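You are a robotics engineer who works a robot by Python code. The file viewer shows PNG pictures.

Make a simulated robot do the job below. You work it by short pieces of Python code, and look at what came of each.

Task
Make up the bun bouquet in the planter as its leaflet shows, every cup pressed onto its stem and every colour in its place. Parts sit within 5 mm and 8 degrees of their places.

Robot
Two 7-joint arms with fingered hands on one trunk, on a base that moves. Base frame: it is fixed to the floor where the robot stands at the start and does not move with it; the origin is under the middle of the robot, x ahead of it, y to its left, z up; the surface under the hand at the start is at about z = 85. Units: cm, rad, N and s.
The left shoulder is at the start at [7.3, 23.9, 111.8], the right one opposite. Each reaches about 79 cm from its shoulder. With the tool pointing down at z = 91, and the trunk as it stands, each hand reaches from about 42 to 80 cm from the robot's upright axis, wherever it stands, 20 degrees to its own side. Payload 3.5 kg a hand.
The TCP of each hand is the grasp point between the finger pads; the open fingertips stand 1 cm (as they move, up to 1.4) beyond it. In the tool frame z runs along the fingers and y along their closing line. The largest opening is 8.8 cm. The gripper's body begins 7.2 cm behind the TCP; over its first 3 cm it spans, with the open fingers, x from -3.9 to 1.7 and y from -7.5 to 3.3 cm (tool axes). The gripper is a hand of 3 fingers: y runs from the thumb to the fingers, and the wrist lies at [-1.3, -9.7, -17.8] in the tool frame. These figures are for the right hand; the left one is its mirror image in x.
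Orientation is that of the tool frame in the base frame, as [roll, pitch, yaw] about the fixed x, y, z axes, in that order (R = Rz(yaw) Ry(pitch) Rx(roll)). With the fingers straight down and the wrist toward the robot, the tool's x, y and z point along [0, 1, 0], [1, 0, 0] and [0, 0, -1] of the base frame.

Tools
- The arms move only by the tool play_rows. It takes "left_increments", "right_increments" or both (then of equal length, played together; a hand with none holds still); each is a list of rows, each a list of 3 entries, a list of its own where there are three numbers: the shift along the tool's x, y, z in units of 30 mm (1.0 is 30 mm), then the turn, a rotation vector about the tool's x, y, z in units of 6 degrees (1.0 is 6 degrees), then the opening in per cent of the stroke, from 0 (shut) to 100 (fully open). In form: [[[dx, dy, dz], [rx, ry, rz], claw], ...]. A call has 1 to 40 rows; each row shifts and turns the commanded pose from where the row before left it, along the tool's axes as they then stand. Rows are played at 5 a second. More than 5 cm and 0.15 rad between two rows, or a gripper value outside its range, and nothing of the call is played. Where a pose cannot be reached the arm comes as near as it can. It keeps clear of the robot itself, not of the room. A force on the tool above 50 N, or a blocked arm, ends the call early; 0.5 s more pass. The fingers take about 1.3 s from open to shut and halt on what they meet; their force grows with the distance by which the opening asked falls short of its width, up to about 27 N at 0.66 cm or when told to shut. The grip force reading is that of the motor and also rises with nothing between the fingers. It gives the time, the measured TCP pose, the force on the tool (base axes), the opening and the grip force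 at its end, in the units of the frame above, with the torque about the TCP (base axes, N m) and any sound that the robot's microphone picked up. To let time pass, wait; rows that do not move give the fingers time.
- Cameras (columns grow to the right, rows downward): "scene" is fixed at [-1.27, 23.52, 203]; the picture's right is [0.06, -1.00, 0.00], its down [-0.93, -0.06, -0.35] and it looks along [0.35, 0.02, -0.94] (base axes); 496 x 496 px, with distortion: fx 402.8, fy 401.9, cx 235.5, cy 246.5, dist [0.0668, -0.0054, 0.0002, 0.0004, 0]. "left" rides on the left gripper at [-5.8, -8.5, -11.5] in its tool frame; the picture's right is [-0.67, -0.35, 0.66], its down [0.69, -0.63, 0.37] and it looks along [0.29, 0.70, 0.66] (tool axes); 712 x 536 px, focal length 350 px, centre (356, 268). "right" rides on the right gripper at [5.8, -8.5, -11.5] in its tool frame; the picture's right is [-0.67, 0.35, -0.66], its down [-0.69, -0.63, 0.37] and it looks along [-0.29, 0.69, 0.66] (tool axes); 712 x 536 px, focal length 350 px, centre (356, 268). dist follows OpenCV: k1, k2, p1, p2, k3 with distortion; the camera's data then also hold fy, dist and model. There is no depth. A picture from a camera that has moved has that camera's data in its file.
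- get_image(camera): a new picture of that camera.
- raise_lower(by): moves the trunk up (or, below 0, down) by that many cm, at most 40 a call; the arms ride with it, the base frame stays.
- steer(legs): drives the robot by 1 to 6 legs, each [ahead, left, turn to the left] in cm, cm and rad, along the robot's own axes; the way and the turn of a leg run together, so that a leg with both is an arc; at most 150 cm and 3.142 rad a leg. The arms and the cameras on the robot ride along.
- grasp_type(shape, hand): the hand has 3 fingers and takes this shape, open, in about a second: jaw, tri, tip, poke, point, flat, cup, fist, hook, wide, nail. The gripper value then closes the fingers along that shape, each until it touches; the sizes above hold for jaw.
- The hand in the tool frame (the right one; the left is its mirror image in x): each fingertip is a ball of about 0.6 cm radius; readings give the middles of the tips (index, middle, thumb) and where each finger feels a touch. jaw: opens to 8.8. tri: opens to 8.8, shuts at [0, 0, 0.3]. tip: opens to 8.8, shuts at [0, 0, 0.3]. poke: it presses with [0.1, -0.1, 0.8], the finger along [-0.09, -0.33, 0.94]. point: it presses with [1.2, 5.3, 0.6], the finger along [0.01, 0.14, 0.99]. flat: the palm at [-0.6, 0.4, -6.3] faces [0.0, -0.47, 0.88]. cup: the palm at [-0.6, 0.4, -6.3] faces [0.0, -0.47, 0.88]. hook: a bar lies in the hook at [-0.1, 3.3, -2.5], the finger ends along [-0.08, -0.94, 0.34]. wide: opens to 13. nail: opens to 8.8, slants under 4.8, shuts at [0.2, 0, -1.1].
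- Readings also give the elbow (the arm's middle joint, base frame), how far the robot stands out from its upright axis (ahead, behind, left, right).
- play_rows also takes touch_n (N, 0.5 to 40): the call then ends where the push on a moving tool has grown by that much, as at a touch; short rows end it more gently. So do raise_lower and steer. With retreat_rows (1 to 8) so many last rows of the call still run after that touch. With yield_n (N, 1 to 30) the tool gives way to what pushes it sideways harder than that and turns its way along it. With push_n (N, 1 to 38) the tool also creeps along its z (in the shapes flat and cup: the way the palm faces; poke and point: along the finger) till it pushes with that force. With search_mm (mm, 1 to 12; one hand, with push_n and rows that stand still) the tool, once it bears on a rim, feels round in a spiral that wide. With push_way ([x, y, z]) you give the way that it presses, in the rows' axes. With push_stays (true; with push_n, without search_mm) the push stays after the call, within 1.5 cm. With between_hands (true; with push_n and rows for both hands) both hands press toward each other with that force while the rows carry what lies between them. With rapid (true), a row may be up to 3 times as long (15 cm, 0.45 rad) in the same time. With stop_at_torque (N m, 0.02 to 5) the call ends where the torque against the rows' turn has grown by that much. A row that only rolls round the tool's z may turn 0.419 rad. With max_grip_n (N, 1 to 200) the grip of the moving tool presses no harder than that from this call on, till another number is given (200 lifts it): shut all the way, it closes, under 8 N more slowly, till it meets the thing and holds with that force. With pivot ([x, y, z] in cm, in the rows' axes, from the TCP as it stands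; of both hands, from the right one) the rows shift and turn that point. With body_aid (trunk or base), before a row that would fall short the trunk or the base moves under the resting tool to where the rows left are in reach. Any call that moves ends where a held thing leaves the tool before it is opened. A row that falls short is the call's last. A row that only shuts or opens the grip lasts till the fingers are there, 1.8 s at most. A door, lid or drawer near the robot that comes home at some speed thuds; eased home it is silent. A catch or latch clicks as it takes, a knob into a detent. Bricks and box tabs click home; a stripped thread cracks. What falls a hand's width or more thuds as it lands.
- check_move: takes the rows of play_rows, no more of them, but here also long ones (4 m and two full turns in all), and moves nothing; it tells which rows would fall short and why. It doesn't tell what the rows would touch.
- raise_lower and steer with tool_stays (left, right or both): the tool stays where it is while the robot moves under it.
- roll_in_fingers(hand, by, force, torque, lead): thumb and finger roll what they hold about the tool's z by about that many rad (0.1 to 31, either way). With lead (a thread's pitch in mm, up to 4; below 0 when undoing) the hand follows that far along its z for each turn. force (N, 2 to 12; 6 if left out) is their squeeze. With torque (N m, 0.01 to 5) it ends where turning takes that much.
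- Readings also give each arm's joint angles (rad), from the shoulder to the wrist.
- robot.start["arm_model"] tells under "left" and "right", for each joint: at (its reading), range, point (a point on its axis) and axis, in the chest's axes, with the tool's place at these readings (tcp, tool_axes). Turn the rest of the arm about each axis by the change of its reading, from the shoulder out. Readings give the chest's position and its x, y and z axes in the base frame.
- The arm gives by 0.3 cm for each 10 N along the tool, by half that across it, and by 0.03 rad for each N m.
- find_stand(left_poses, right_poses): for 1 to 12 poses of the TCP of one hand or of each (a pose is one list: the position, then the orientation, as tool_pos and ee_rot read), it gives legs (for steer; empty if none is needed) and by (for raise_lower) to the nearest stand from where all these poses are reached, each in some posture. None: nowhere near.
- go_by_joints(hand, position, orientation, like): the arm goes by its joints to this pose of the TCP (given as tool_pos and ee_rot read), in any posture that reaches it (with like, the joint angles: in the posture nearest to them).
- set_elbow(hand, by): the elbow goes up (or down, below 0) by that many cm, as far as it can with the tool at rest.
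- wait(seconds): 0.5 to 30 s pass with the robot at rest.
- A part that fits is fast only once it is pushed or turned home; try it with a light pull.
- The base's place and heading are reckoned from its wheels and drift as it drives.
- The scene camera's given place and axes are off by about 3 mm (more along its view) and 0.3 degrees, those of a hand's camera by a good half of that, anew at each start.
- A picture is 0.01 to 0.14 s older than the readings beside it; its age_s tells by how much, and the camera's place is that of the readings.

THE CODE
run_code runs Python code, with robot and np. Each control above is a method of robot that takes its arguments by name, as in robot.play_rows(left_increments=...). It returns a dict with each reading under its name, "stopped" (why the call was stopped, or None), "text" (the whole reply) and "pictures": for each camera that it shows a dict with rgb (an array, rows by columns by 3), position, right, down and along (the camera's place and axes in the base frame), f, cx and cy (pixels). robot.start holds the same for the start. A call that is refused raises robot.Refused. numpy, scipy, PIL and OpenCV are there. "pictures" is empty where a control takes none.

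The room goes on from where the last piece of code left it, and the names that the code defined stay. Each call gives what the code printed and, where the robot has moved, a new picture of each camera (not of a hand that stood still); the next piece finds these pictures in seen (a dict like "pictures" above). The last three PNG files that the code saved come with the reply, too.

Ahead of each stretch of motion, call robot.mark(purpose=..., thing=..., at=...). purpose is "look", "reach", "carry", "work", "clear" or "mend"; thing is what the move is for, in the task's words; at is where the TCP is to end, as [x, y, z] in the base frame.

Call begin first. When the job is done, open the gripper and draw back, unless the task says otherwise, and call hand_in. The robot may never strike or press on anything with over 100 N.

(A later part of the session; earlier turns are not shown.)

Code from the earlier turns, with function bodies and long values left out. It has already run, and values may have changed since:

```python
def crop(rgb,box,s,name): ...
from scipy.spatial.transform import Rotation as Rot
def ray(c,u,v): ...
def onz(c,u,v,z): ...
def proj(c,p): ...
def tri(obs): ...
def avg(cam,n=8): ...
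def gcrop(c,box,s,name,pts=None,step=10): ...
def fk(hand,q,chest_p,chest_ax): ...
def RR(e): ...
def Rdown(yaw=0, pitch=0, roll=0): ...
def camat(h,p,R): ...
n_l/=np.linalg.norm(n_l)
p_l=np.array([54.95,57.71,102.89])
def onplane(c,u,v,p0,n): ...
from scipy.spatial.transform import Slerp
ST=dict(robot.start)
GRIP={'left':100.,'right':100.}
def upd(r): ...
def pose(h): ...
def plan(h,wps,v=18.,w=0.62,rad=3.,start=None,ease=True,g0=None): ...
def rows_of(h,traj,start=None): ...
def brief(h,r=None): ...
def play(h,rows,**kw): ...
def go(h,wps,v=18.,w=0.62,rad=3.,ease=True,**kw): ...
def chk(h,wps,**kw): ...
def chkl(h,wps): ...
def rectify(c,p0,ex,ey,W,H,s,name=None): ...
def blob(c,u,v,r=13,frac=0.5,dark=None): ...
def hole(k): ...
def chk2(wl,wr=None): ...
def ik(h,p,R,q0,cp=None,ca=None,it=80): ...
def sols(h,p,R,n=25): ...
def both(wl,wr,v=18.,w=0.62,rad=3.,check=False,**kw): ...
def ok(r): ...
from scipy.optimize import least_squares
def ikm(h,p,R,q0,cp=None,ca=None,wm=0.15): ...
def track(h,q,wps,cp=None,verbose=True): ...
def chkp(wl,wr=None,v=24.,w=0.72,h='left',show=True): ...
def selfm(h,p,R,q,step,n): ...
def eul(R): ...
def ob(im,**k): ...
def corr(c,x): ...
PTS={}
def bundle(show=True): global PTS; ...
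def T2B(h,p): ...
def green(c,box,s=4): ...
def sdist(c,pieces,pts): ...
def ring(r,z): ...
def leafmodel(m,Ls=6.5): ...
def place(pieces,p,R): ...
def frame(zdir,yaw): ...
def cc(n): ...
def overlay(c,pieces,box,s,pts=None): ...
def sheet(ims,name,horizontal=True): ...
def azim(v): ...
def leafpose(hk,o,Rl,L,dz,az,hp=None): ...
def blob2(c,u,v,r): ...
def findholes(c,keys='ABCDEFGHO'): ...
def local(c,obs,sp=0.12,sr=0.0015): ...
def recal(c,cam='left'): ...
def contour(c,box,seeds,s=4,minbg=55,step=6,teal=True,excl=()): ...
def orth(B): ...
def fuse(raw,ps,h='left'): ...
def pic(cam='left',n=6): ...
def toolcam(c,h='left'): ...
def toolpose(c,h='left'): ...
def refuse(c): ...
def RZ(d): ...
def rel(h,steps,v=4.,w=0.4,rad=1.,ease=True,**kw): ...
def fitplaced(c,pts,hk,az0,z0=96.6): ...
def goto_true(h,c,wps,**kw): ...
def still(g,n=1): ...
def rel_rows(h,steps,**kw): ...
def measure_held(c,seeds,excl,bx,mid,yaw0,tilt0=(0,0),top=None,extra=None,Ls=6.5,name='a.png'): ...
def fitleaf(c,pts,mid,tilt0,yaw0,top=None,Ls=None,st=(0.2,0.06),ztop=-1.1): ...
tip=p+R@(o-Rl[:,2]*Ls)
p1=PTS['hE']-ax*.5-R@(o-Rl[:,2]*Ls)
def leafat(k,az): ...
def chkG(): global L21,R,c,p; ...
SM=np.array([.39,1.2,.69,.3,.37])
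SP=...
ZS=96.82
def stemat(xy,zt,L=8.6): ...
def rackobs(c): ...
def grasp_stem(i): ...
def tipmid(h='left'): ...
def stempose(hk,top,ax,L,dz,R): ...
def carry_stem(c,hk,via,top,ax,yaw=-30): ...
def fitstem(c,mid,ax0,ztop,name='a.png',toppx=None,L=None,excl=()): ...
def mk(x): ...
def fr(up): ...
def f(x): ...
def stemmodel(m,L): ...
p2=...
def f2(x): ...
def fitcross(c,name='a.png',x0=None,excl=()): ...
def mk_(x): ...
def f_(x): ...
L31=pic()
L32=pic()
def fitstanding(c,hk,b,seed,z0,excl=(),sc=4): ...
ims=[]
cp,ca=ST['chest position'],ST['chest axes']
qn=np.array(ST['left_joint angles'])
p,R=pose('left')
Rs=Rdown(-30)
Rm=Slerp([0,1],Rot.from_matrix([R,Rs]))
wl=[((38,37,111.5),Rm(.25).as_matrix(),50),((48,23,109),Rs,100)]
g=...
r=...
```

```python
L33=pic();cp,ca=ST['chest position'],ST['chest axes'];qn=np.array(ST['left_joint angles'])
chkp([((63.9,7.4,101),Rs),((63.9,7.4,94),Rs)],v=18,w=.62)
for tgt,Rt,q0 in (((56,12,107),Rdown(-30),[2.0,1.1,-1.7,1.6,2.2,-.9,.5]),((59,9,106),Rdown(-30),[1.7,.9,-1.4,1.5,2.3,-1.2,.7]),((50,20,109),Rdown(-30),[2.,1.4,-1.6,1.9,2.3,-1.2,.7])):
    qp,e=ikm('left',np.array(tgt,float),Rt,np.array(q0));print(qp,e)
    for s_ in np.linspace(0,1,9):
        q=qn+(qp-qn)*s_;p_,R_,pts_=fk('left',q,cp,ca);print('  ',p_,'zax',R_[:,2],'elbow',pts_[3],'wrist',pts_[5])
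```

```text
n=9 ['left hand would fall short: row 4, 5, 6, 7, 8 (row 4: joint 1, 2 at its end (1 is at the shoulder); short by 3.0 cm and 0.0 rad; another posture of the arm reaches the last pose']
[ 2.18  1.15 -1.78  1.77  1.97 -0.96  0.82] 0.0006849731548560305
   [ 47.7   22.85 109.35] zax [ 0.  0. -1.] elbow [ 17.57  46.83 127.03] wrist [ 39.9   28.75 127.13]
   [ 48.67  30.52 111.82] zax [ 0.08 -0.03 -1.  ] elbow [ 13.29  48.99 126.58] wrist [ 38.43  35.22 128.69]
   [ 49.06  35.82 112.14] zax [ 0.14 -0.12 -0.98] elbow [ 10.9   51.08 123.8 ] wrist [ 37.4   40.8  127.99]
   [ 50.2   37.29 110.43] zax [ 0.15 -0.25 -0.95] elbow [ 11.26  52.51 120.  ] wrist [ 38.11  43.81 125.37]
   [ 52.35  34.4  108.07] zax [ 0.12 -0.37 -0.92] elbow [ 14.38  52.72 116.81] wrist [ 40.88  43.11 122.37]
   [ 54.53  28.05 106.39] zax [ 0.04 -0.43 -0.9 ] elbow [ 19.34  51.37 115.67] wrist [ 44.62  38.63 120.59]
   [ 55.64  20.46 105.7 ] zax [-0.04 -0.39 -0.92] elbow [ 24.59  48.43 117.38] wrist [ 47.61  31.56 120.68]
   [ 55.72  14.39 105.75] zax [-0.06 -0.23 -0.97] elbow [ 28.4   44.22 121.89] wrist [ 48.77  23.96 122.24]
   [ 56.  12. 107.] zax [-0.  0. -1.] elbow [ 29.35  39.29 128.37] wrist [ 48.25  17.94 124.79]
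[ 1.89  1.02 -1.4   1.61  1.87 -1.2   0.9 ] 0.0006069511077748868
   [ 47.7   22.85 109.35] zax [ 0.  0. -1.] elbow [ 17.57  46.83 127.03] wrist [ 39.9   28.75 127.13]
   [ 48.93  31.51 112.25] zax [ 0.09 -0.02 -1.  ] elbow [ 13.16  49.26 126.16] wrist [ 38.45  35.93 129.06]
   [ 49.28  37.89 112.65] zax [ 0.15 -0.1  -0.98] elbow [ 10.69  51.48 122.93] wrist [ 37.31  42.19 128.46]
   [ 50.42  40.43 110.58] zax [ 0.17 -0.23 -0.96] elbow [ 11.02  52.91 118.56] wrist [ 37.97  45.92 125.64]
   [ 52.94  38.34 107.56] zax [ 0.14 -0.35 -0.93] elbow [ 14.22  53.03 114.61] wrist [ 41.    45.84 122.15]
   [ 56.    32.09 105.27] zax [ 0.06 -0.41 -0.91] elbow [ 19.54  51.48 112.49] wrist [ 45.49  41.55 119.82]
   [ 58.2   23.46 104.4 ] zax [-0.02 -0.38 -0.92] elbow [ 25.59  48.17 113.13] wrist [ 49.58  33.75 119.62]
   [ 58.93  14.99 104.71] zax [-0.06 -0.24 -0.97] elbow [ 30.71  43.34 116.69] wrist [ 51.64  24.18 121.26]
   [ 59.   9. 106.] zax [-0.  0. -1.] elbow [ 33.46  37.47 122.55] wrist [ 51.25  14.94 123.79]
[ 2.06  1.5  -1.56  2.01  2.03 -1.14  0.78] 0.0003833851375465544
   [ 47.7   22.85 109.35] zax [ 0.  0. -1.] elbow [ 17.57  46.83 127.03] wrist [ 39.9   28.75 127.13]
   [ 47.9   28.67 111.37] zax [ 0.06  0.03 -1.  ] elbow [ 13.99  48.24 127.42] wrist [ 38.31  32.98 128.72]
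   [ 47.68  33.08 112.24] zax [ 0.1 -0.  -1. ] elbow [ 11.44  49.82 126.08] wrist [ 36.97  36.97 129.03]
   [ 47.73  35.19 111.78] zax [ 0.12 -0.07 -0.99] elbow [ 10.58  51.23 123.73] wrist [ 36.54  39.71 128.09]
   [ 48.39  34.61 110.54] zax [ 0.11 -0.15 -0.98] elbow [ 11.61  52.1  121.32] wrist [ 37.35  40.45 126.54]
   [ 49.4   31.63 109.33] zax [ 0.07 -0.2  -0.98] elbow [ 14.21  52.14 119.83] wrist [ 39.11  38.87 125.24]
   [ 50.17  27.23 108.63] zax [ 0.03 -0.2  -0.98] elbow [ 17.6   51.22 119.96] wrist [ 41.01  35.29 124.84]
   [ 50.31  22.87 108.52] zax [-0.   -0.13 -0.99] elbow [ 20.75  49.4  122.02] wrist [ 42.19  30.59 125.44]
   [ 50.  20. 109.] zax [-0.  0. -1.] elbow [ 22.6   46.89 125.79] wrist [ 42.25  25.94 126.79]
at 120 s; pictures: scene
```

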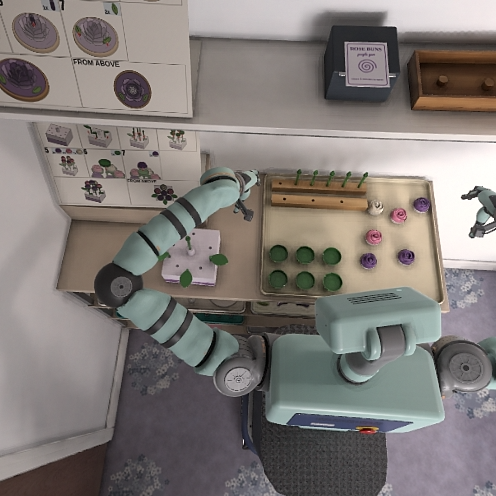

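```python
tgt=np.array([54.5,11,108]);qp,e=ikm('left',tgt,Rs,np.array([2.15,1.15,-1.75,1.8,2.0,-1.0,.8]))
for s_ in np.linspace(0,1,9):
    q=qn+(qp-qn)*s_;p_,R_,pts_=fk('left',q,cp,ca);f_t=p_+R_@[0,5.6,.5];print('  ',p_,'finger',f_t,'to sheet %.1f'%((p_l-f_t)@n_l))
robot.mark(purpose='reach',thing='second stem',at=tgt.tolist())
r=upd(robot.go_by_joints(hand='left',position=tgt.tolist(),orientation=eul(Rs),like=qp.tolist()));brief('left');print(r['left_joint angles'],r['left_elbow'],r['left_fingertips'])
L34=pic();c=local(L34,rackobs(L34))
sheet([overlay(c,sum([stemat(SP[i],ZS) for i in range(2,7)],[]),(380,0,640,330),3)],'a.png')
```

```text
[ 47.7   22.85 109.35] finger [ 52.55  20.05 108.86] to sheet 5.1
   [ 48.52  30.3  111.89] finger [ 53.86  28.51 111.87] to sheet 5.6
   [ 48.82  35.35 112.33] finger [ 54.35  34.37 112.71] to sheet 5.6
   [ 49.88  36.61 110.83] finger [ 55.44  36.   111.35] to sheet 4.0
   [ 51.89  33.58 108.74] finger [ 57.44  32.84 109.21] to sheet 1.1
   [ 53.87  27.18 107.32] finger [ 59.32  25.86 107.64] to sheet -1.3
   [ 54.71  19.58 106.82] finger [ 59.94  17.52 106.91] to sheet -2.2
   [ 54.5   13.48 106.9 ] finger [ 59.46  10.84 106.69] to sheet -1.9
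   [ 54.5  11.  108. ] finger [ 59.35   8.2  107.5 ] to sheet -1.4
t=124.5 left pos=[ 54.58  10.95 108.07] yaw=-30.1 z_ax=[-0.003, -0.003, -1.0] F=[-0.2, -0.3, -0.7] T=[0.05, 0.0, 0.0] open=8.5 ff=0.0 stopped=None
[2.162, 1.168, -1.705, 1.829, 1.95, -1.03, 0.916] [29.17, 39.84, 128.45] [[-0.75, 4.75, 0.26], [0.68, 5.01, 0.35], [-0.04, -4.97, 0.08]]
camera shift [-0.04  0.01 -0.03] rot [-0.02  0.   -0.03] res 0.24
at 125 s; pictures: scene, left, a.png
```

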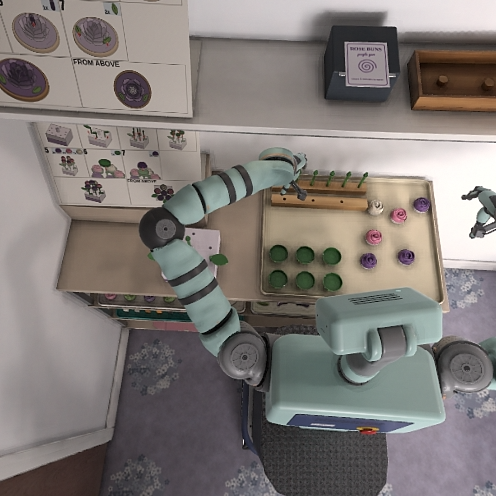

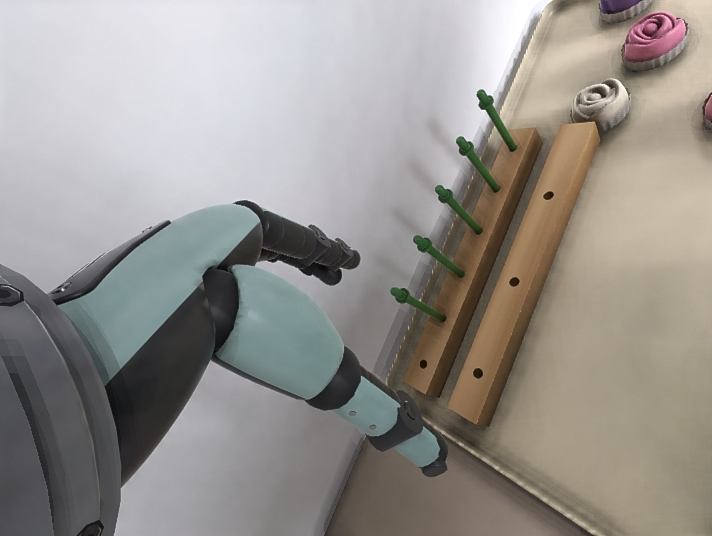

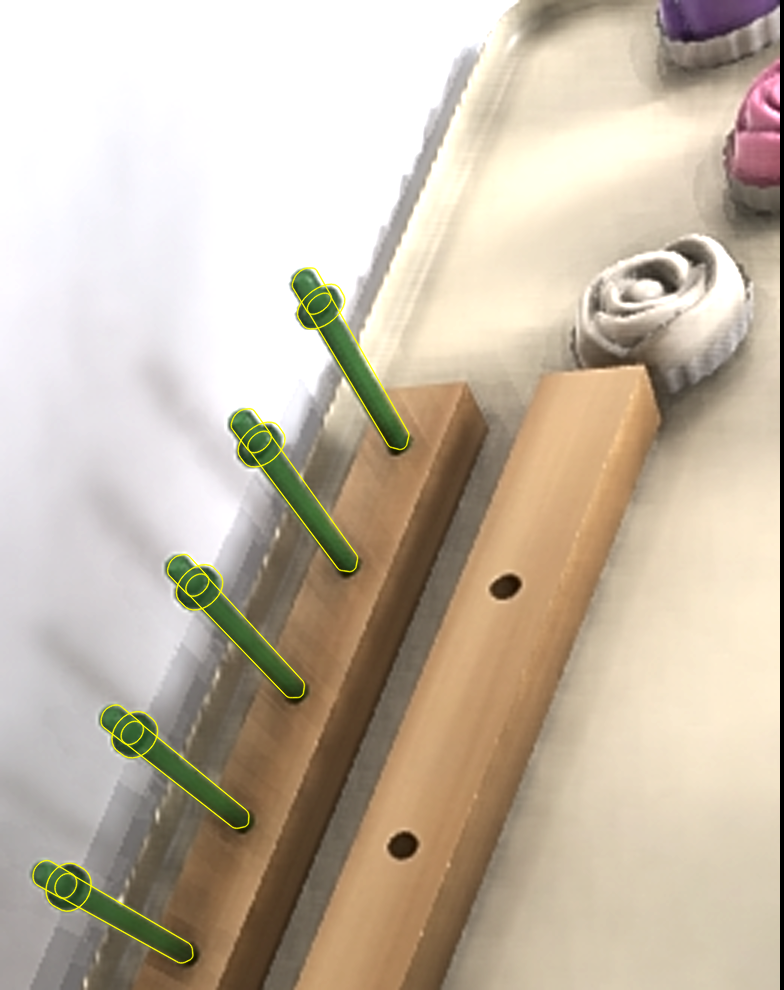

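```python
ZG=94.25;MID=np.array([-.03,0,.3])
def grasp_stem(i): return np.r_[SP[i],ZG-.3]-Rs@MID
pg=grasp_stem(2)
robot.mark(purpose='reach',thing='second stem',at=pg.tolist())
r=goto_true('left',c,[(pg+[-.5,.2,7],Rs,32),(pg,Rs,28,8)],v=16,rad=3)
L35=pic();c=local(L35,rackobs(L35));p,R=toolpose(c);print(r['left_fingertips'],R.T@(np.r_[SP[2],ZG-.3]-p))
sheet([overlay(c,stemat(SP[2],ZS)+stemat(SP[3],ZS),(290,170,520,420),4)],'a.png')
```

```text
t=127.7 left pos=[63.91  7.62 94.38] yaw=-29.7 z_ax=[0.001, 0.004, -1.0] F=[-0.4, -0.4, 0.4] T=[0.02, -0.01, 0.02] open=2.5 ff=0.0 stopped=None
camera shift [-0.07 -0.04  0.08] rot [-0.01 -0.01 -0.05] res 0.12
[[-0.72, 1.78, 0.33], [0.75, 1.79, 0.31], [0.03, -1.85, 0.31]] [-0.16  0.08  0.5 ]
at 128 s; pictures: scene, left, a.png
```

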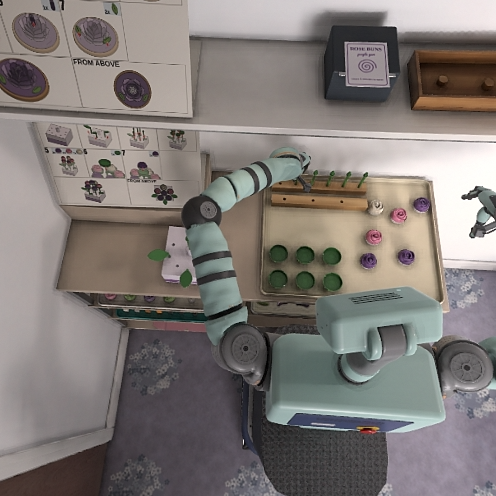

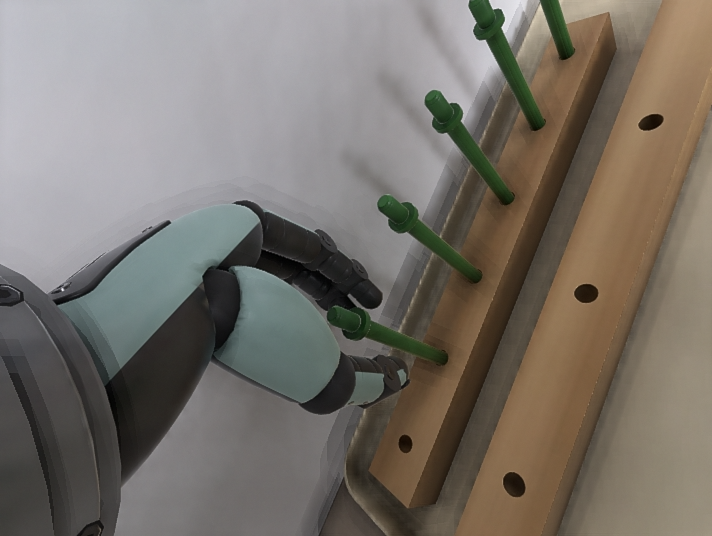

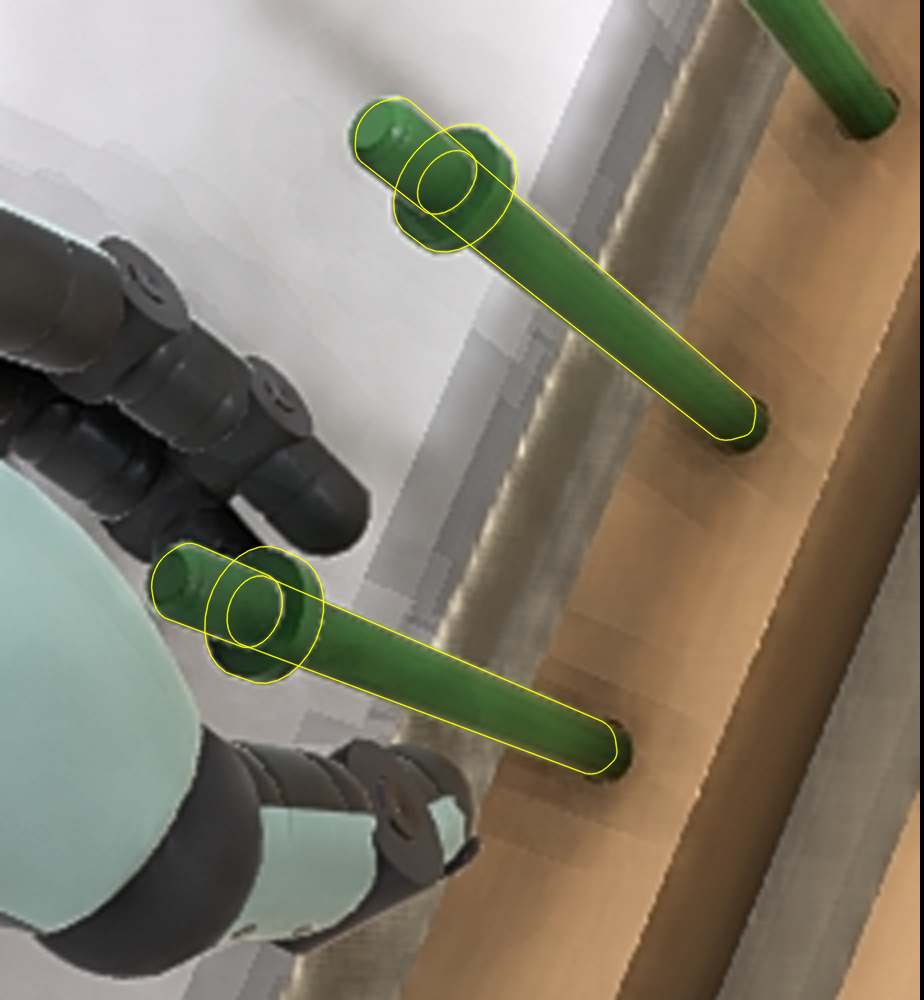

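```python
d=R.T@(np.r_[SP[2],ZG-.3]-p)-[0,.05,.3]
r=play('left',[[(d/3).tolist(),[0,0,0],16]]+still(0),max_grip_n=10)
print(r['left_fingertips'],r.get('left_touch'))
L36=pic();gcrop(L36,(300,270,470,400),6,'a.png')
if r.get('left_touch') and all(t is not None for t in r['left_touch']):
    robot.mark(purpose='carry',thing='second stem',at=(pose('left')[0]+[0,0,5]).tolist())
    r=rel('left',[((0,0,4.5),None,0)],v=7);print(r['left_fingertips'],r.get('left_touch'))
    L37=pic();gcrop(L37,(300,270,480,400),6,'b.png')
```

```text
t=129.2 left pos=[63.84  7.54 94.11] yaw=-29.7 z_ax=[0.001, 0.004, -1.0] F=[0.7, -0.7, -0.3] T=[0.01, 0.0, 0.01] open=0.01 ff=9.8 stopped=None
[[-0.7, 0.66, 0.37], [0.71, 0.4, 0.33], [0.01, -0.66, 0.31]] [[-0.37, 0.38, 0.4], [0.37, 0.21, 0.28], [0.02, -0.35, 0.27]]
t=130.8 left pos=[63.88  7.41 98.7 ] yaw=-29.7 z_ax=[-0.0, 0.005, -1.0] F=[0.8, 0.7, 0.2] T=[0.0, 0.01, 0.0] open=0.01 ff=7.7 stopped=None
[[-0.83, 0.63, 0.29], [0.67, -0.07, 0.13], [-0.07, -0.46, 0.14]] [[-0.48, 0.56, 0.29], [0.3, 0.44, 0.11], [0.02, 0.04, 0.2]]
at 131 s; pictures: scene, left, a.png, b.png
```

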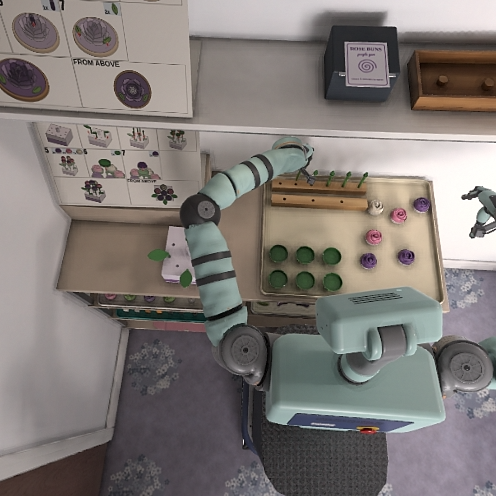

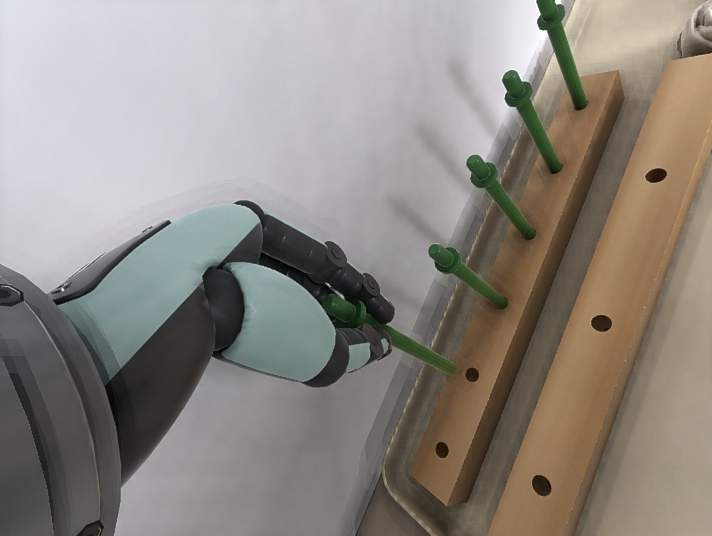

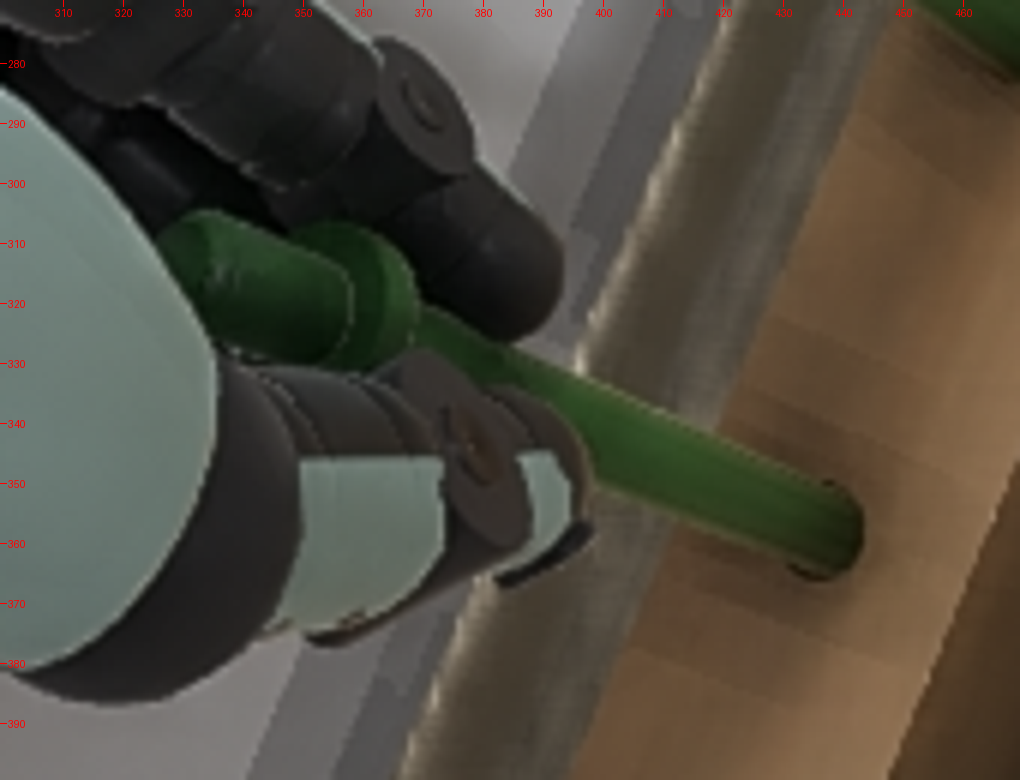

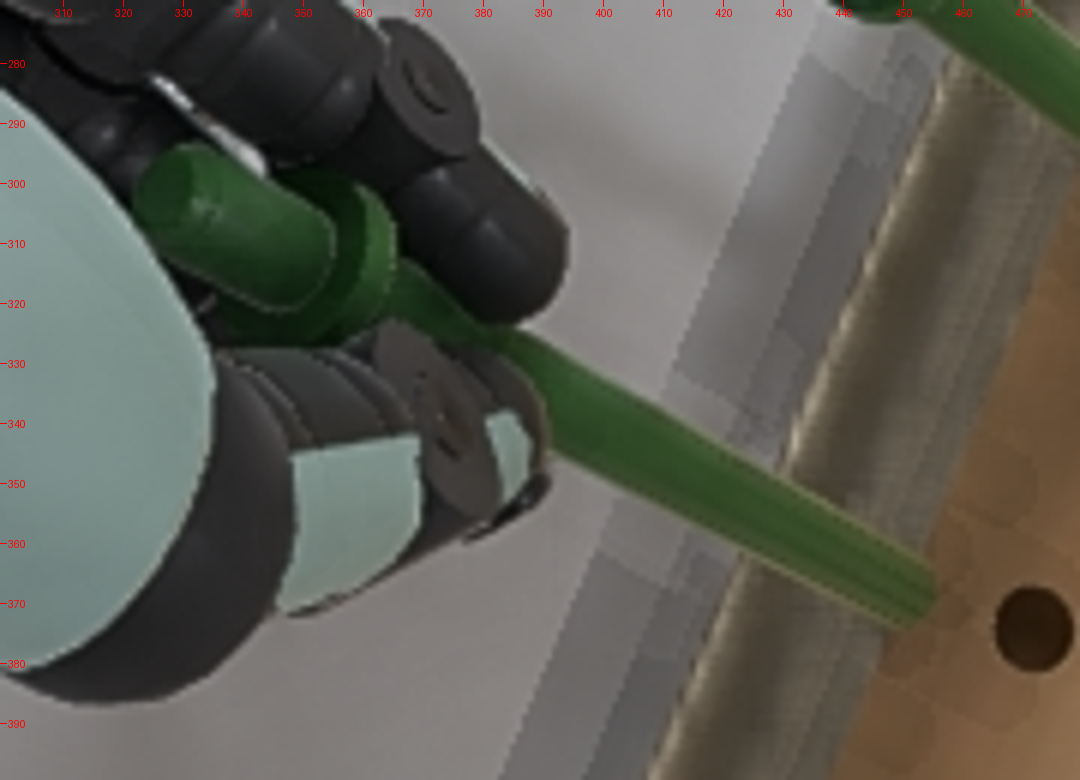

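```python
THUMB=[(215,250),(330,290),(385,300),(402,330),(402,362),(352,392),(330,400),(300,394),(215,366)]
top,ax,L=fitstem(L37,np.array([-.08,.45,.2]),np.array([0,0,-1.]),-2.55,toppx=np.array([327,300.5]),excl=[[(425,270),(490,270),(490,320),(425,320)]])
hb=blob2(L37,471.5,374.2,13);print(hb)
c=local(L37,rackobs(L37)+[(np.array([63.95,7.42,88.2]),hb[0])]);p,R=toolpose(c)
PTS['hr2']=onz(c,*hb[0],88.2);print('tip - hole',p+R@(top-ax*L)-PTS['hr2'],R@ax)
pn,Rn=stempose('r2',top,ax,L,.5,R);print(pn,Rn[:,2])
robot.mark(purpose='mend',thing='second stem',at=(pn-[0,0,3]).tolist())
r=goto_true('left',c,[(pn,Rn,0),(pn-[0,0,2.9],Rn,0)],v=2.3,w=.2,rad=.15,touch_n=2.5)
print(r['left_fingertips'],r.get('left_touch'))
L38=pic();gcrop(L38,(300,270,480,400),6,'b.png')
```

```text
top [-0.27  0.61 -2.56] tilt [-4.53 -0.31] L 11.34 bottom [0.63 0.67 8.75] cost 21.9 n 94
(array([471.76, 374.33]), array([13.44, 14.65]))
camera shift [-0.01 -0.08  0.05] rot [-0.02 -0.01 -0.08] res 0.22
tip - hole [0.83 0.15 1.8 ] [-0.04 -0.07  1.  ]
[63.44  7.8  97.48] [-0.04 -0.07 -1.  ]
t=132.8 left pos=[63.44  7.76 96.72] yaw=-29.9 z_ax=[-0.045, -0.065, -0.997] F=[0.1, -0.2, -0.1] T=[0.0, 0.03, -0.03] open=0.01 ff=8.9 stopped=stopped in row 7 (left hand): the force on the tool changed by as much as was asked; the commanded pose now lies on the row's line, as far along as the tool got
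[[-0.83, 0.63, 0.29], [0.83, -0.13, 0.08], [0.02, -0.2, 0.1]] [[-0.32, 0.61, 0.21], [0.42, 0.22, -0.04], [0.12, 0.11, 0.17]]
at 133 s; pictures: scene, left, a.png, b.png
```

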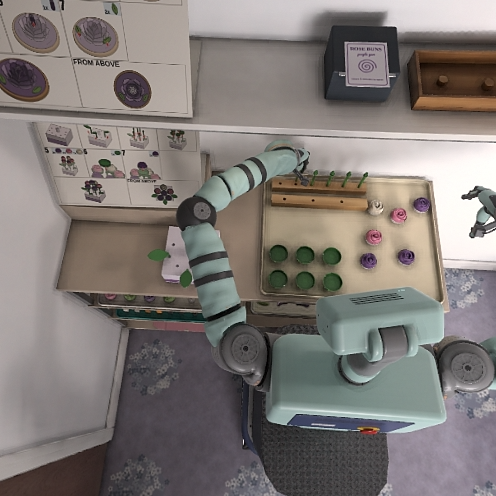

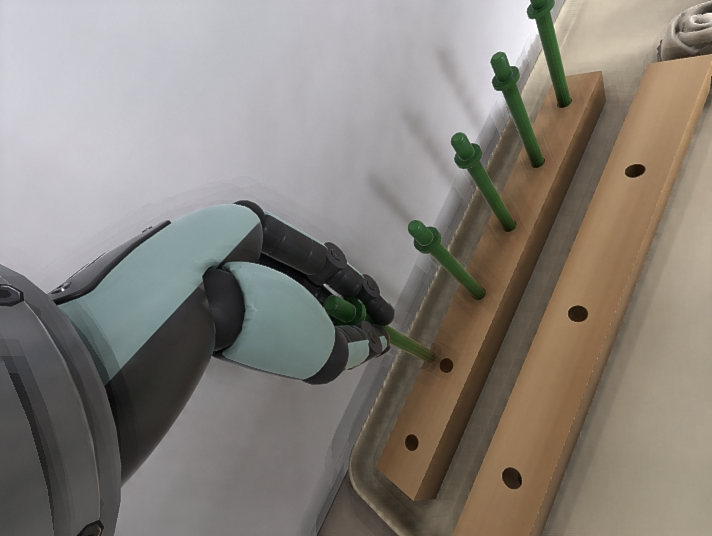

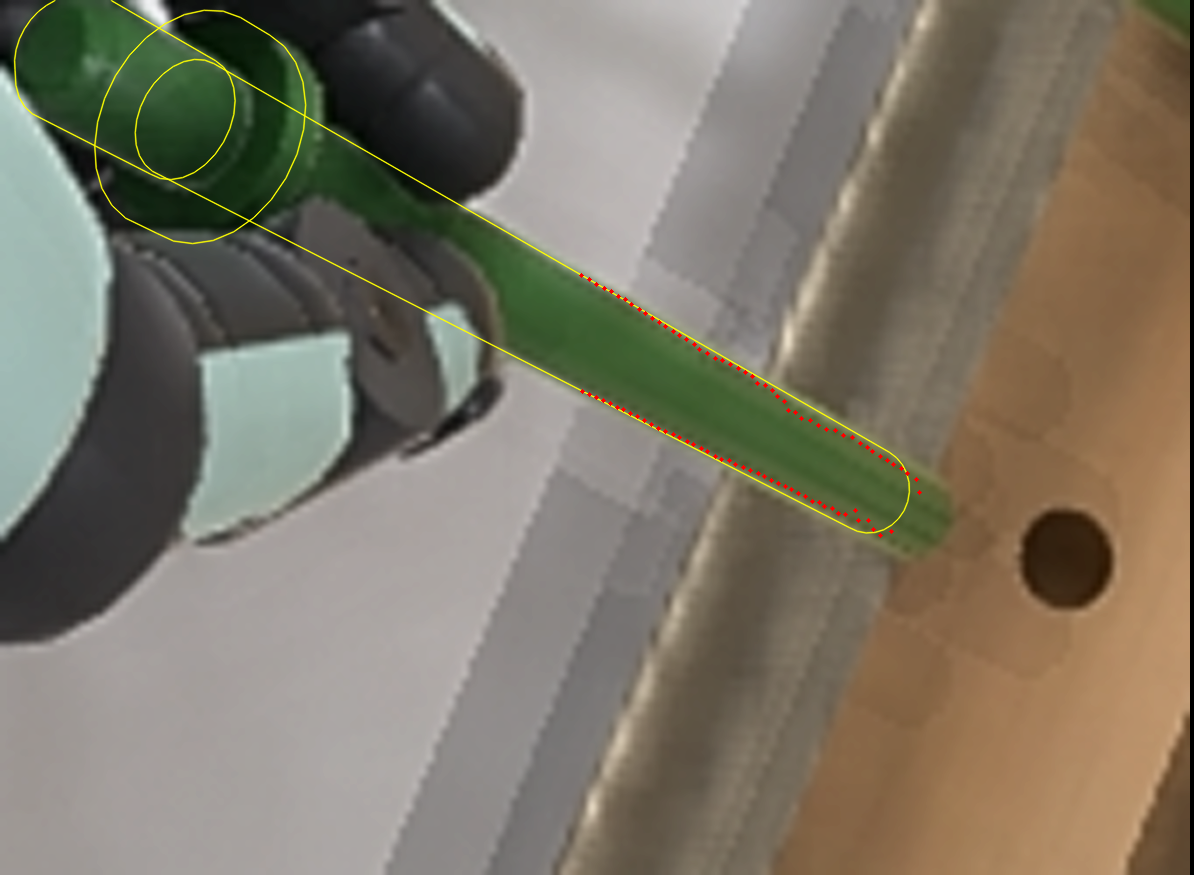

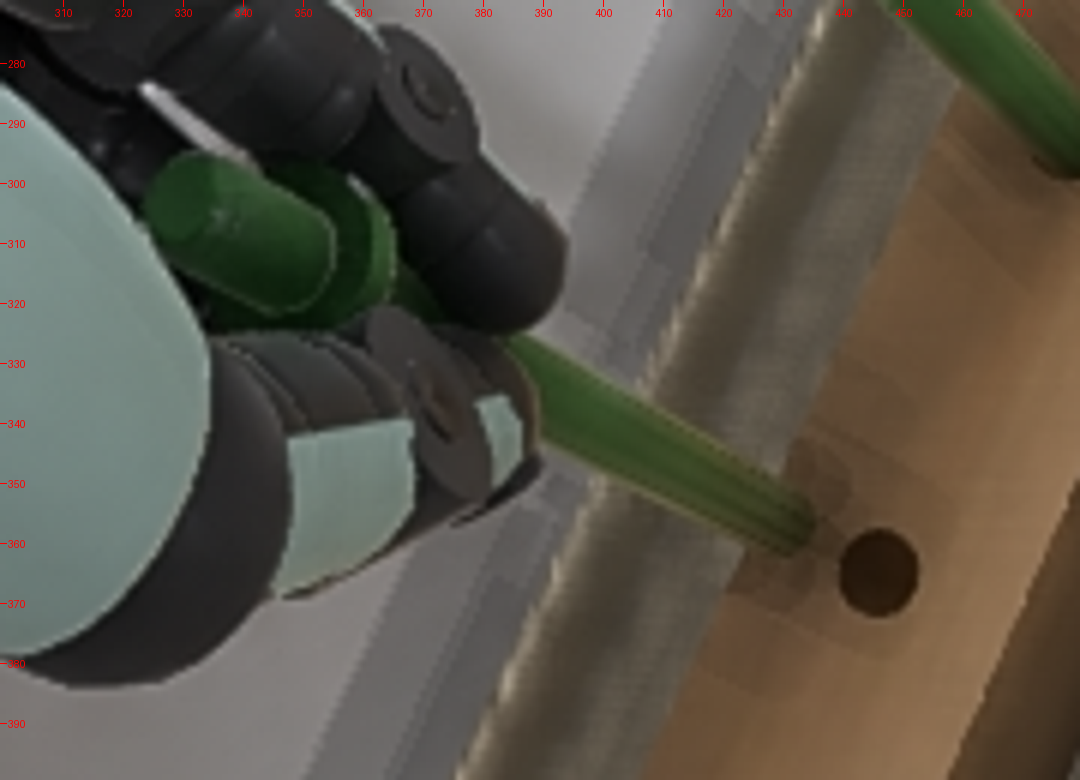

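```python
hb=blob2(L38,445.7,364.8,12)
c=local(L38,rackobs(L38)+[(PTS['hr2'],hb[0])]);p,R=toolpose(c)
tip=onz(c,432.6,357.6,88.2);hole_=onz(c,*hb[0],88.2);g=p+R@[0,.55,.2];axw=(g-tip)/np.linalg.norm(g-tip)
print(tip,hole_,'axis',axw,np.linalg.norm(g-tip))
d=hole_-tip
p1=p+d+axw*.35; p2=p+d-axw*.7; p3=np.r_[hole_[:2]-(R@[0,.55,.2])[:2],p[2]-1.5]
robot.mark(purpose='mend',thing='second stem',at=(p3-[0,0,.8]).tolist())
r=goto_true('left',c,[(p+[0,0,.45],R,0),(p1,R,0),(p2,R,0),(p3,R,0),(p3-[0,0,.8],R,0)],v=2.3,w=.2,rad=.12,touch_n=2.5)
print(r['left_fingertips'],r.get('left_touch'))
L39=pic();gcrop(L39,(300,270,480,400),6,'b.png')
```

```text
Traceback (most recent call last):
  File "code78", line 3, in <module>
    c=local(L38,rackobs(L38)+[(PTS['hr2'],hb[0])]);p,R=toolpose(c)
                                          ~~^^^
TypeError: 'NoneType' object is not subscriptable
at 133 s; pictures: none, as the robot has not moved
```

```python
hb=[np.array([445.8,364.8])]
c=local(L38,rackobs(L38)+[(PTS['hr2'],hb[0])]);p,R=toolpose(c)
tip=onz(c,432.6,357.6,88.2);hole_=onz(c,*hb[0],88.2);g=p+R@[0,.55,.2];axw=(g-tip)/np.linalg.norm(g-tip)
print(tip,hole_,'axis',axw,np.linalg.norm(g-tip))
d=hole_-tip
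p1=p+d+axw*.35; p2=p+d-axw*.7; p3=np.r_[hole_[:2]-(R@[0,.55,.2])[:2],p[2]-1.5]
robot.mark(purpose='mend',thing='second stem',at=(p3-[0,0,.8]).tolist())
r=goto_true('left',c,[(p+[0,0,.45],R,0),(p1,R,0),(p2,R,0),(p3,R,0),(p3-[0,0,.8],R,0)],v=2.3,w=.2,rad=.12,touch_n=2.5)
print(r['left_fingertips'],r.get('left_touch'))
L39=pic();gcrop(L39,(300,270,480,400),6,'b.png')
```

```text
camera shift [0.01 0.   0.03] rot [-0.04 -0.03 -0.12] res 0.22
[64.97  7.39 88.2 ] [63.96  7.43 88.2 ] axis [-0.12  0.02  0.99] 8.478610965934978
t=135.8 left pos=[63.53  7.86 94.42] yaw=-29.9 z_ax=[-0.041, -0.065, -0.997] F=[-0.4, -0.6, -0.5] T=[0.01, 0.03, 0.0] open=0.01 ff=6.8 stopped=None
[[-0.7, 0.62, 0.35], [0.76, -0.12, 0.2], [0.03, -0.24, 0.08]] [[-0.36, 0.59, 0.36], [0.41, 0.39, -0.05], [0.13, 0.11, 0.06]]
at 136 s; pictures: scene, left, b.png
```

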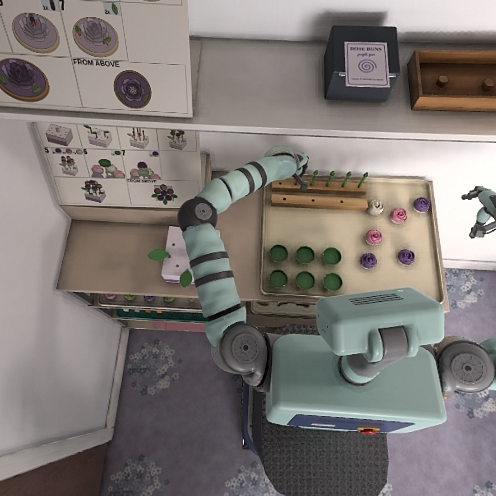

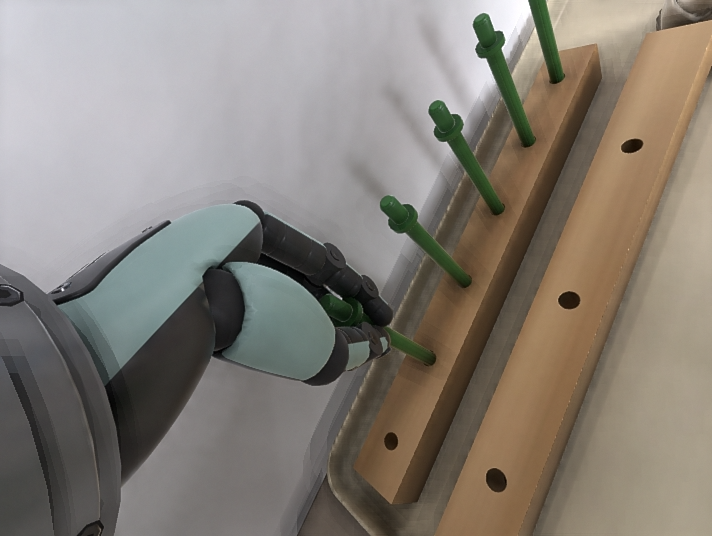

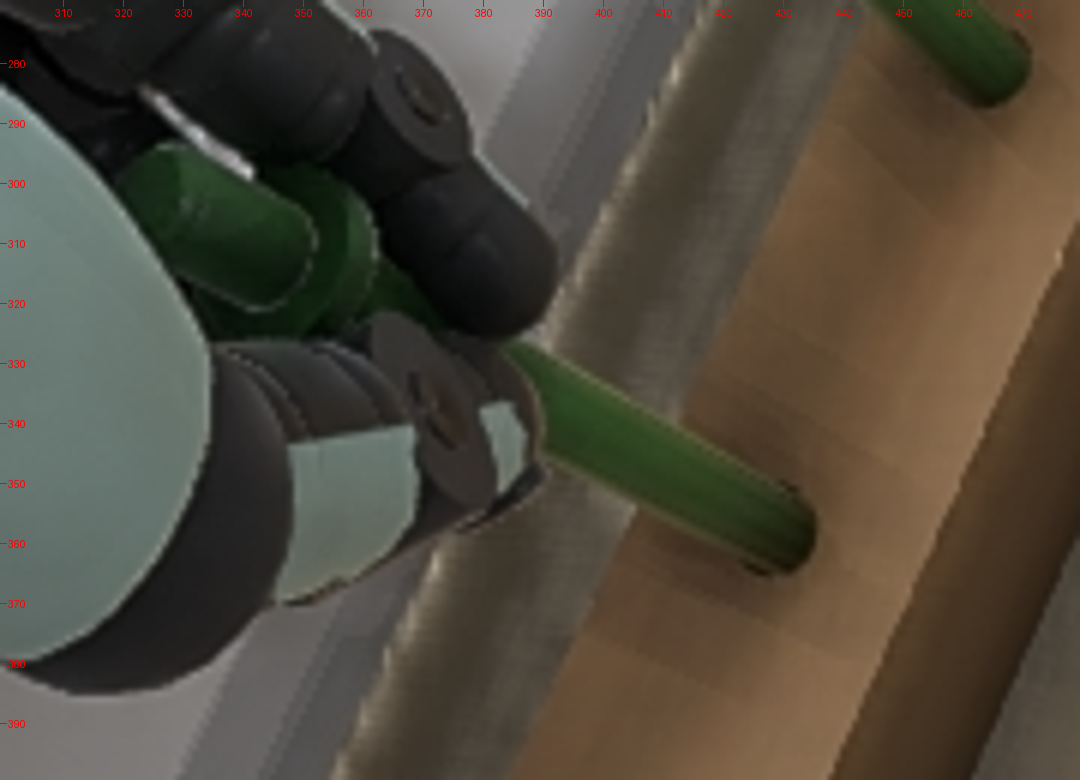

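```python
c=local(L39,rackobs(L39))
MID=np.array([0,.17,.3]);ZG=94.35
robot.mark(purpose='mend',thing='second stem',at=grasp_stem(2).tolist())
r=play('left',still(22))
r=goto_true('left',c,[(grasp_stem(2),Rs,22)],v=3,w=.25)
L40=pic();c=local(L40,rackobs(L40));p,R=toolpose(c)
sheet([overlay(c,stemat(SP[2],ZS),(300,270,480,400),6)],'a.png');print(r['left_fingertips'],R.T@(np.r_[SP[2],ZG-.3]-p))
```

```text
camera shift [-0.05 -0.02  0.15] rot [-0.02 -0.02 -0.07] res 0.19
t=137.3 left pos=[63.56  7.85 94.43] yaw=-29.9 z_ax=[-0.041, -0.065, -0.997] F=[-0.1, 0.0, 0.3] T=[-0.03, 0.02, -0.03] open=2.22 ff=0.0 stopped=None
t=138.5 left pos=[63.75  7.47 94.28] yaw=-30.0 z_ax=[-0.005, 0.003, -1.0] F=[0.0, 0.3, 0.8] T=[0.0, -0.01, 0.01] open=2.01 ff=0.1 stopped=None
camera shift [-0.07  0.    0.12] rot [-0.03 -0.02 -0.1 ] res 0.20
[[-0.65, 1.56, 0.24], [0.67, 1.58, 0.27], [-0.08, -1.59, 0.26]] [0.02 0.17 0.35]
at 138 s; pictures: scene, left, a.png
```

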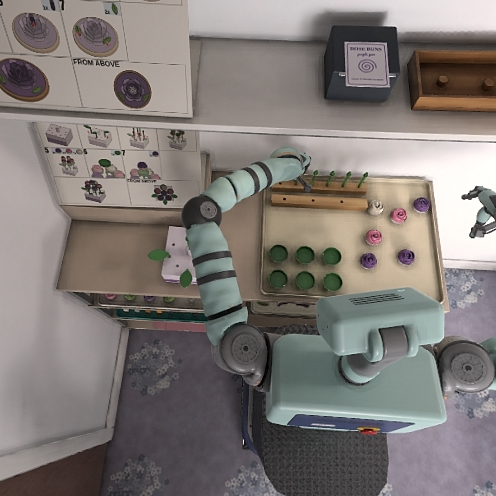

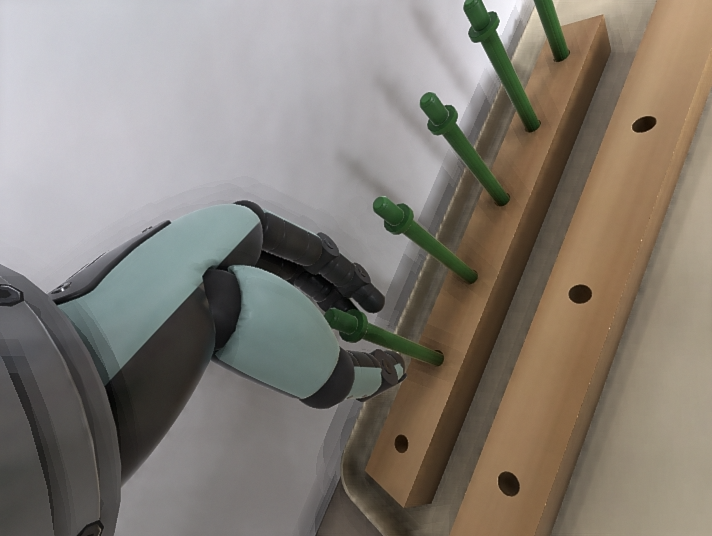

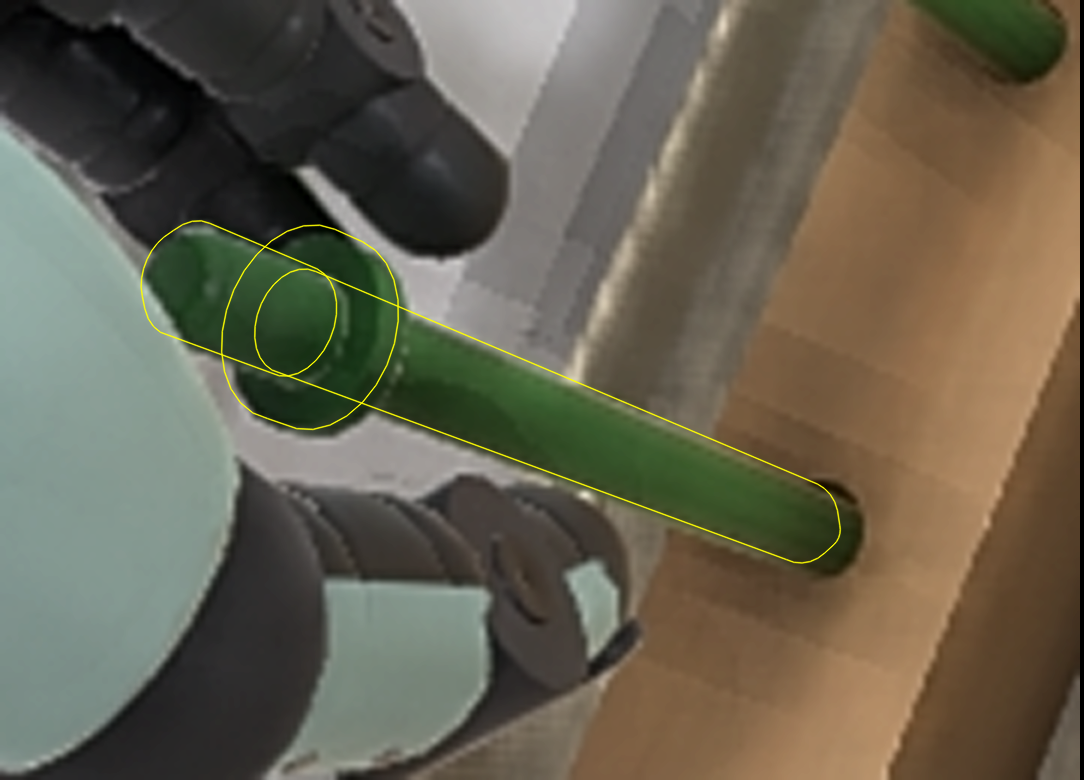

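```python
GS=1.5
r=play('left',still(GS),max_grip_n=4);print(r['left_fingertips'],r.get('left_touch'))
robot.mark(purpose='carry',thing='second stem',at=(pose('left')[0]+[0,0,1.5]).tolist())
r=rel('left',[((0,0,1.5),None,GS)],v=3);print(r['left_fingertips'],r.get('left_touch'))
L41=pic();gcrop(L41,(300,270,480,400),6,'b.png')
```

```text
t=139.9 left pos=[63.75  7.47 94.26] yaw=-29.9 z_ax=[-0.006, 0.002, -1.0] F=[0.4, 0.0, -1.1] T=[-0.01, 0.04, 0.02] open=0.01 ff=3.7 stopped=None
[[-0.72, 0.61, 0.42], [0.86, 0.64, 0.31], [0.01, -0.62, 0.33]] [[-0.31, 0.35, 0.4], [0.39, 0.43, 0.33], [0.02, -0.18, 0.21]]
t=141.2 left pos=[63.84  7.56 95.78] yaw=-29.9 z_ax=[-0.006, 0.002, -1.0] F=[0.3, 0.9, 0.9] T=[0.01, 0.0, -0.01] open=0.01 ff=3.8 stopped=None
[[-0.63, 0.54, 0.37], [0.86, 0.64, 0.31], [0.02, -0.7, 0.22]] [[-0.27, 0.38, 0.35], [0.42, 0.42, 0.22], [-0.06, -0.22, 0.24]]
at 141 s; pictures: scene, left, b.png
```

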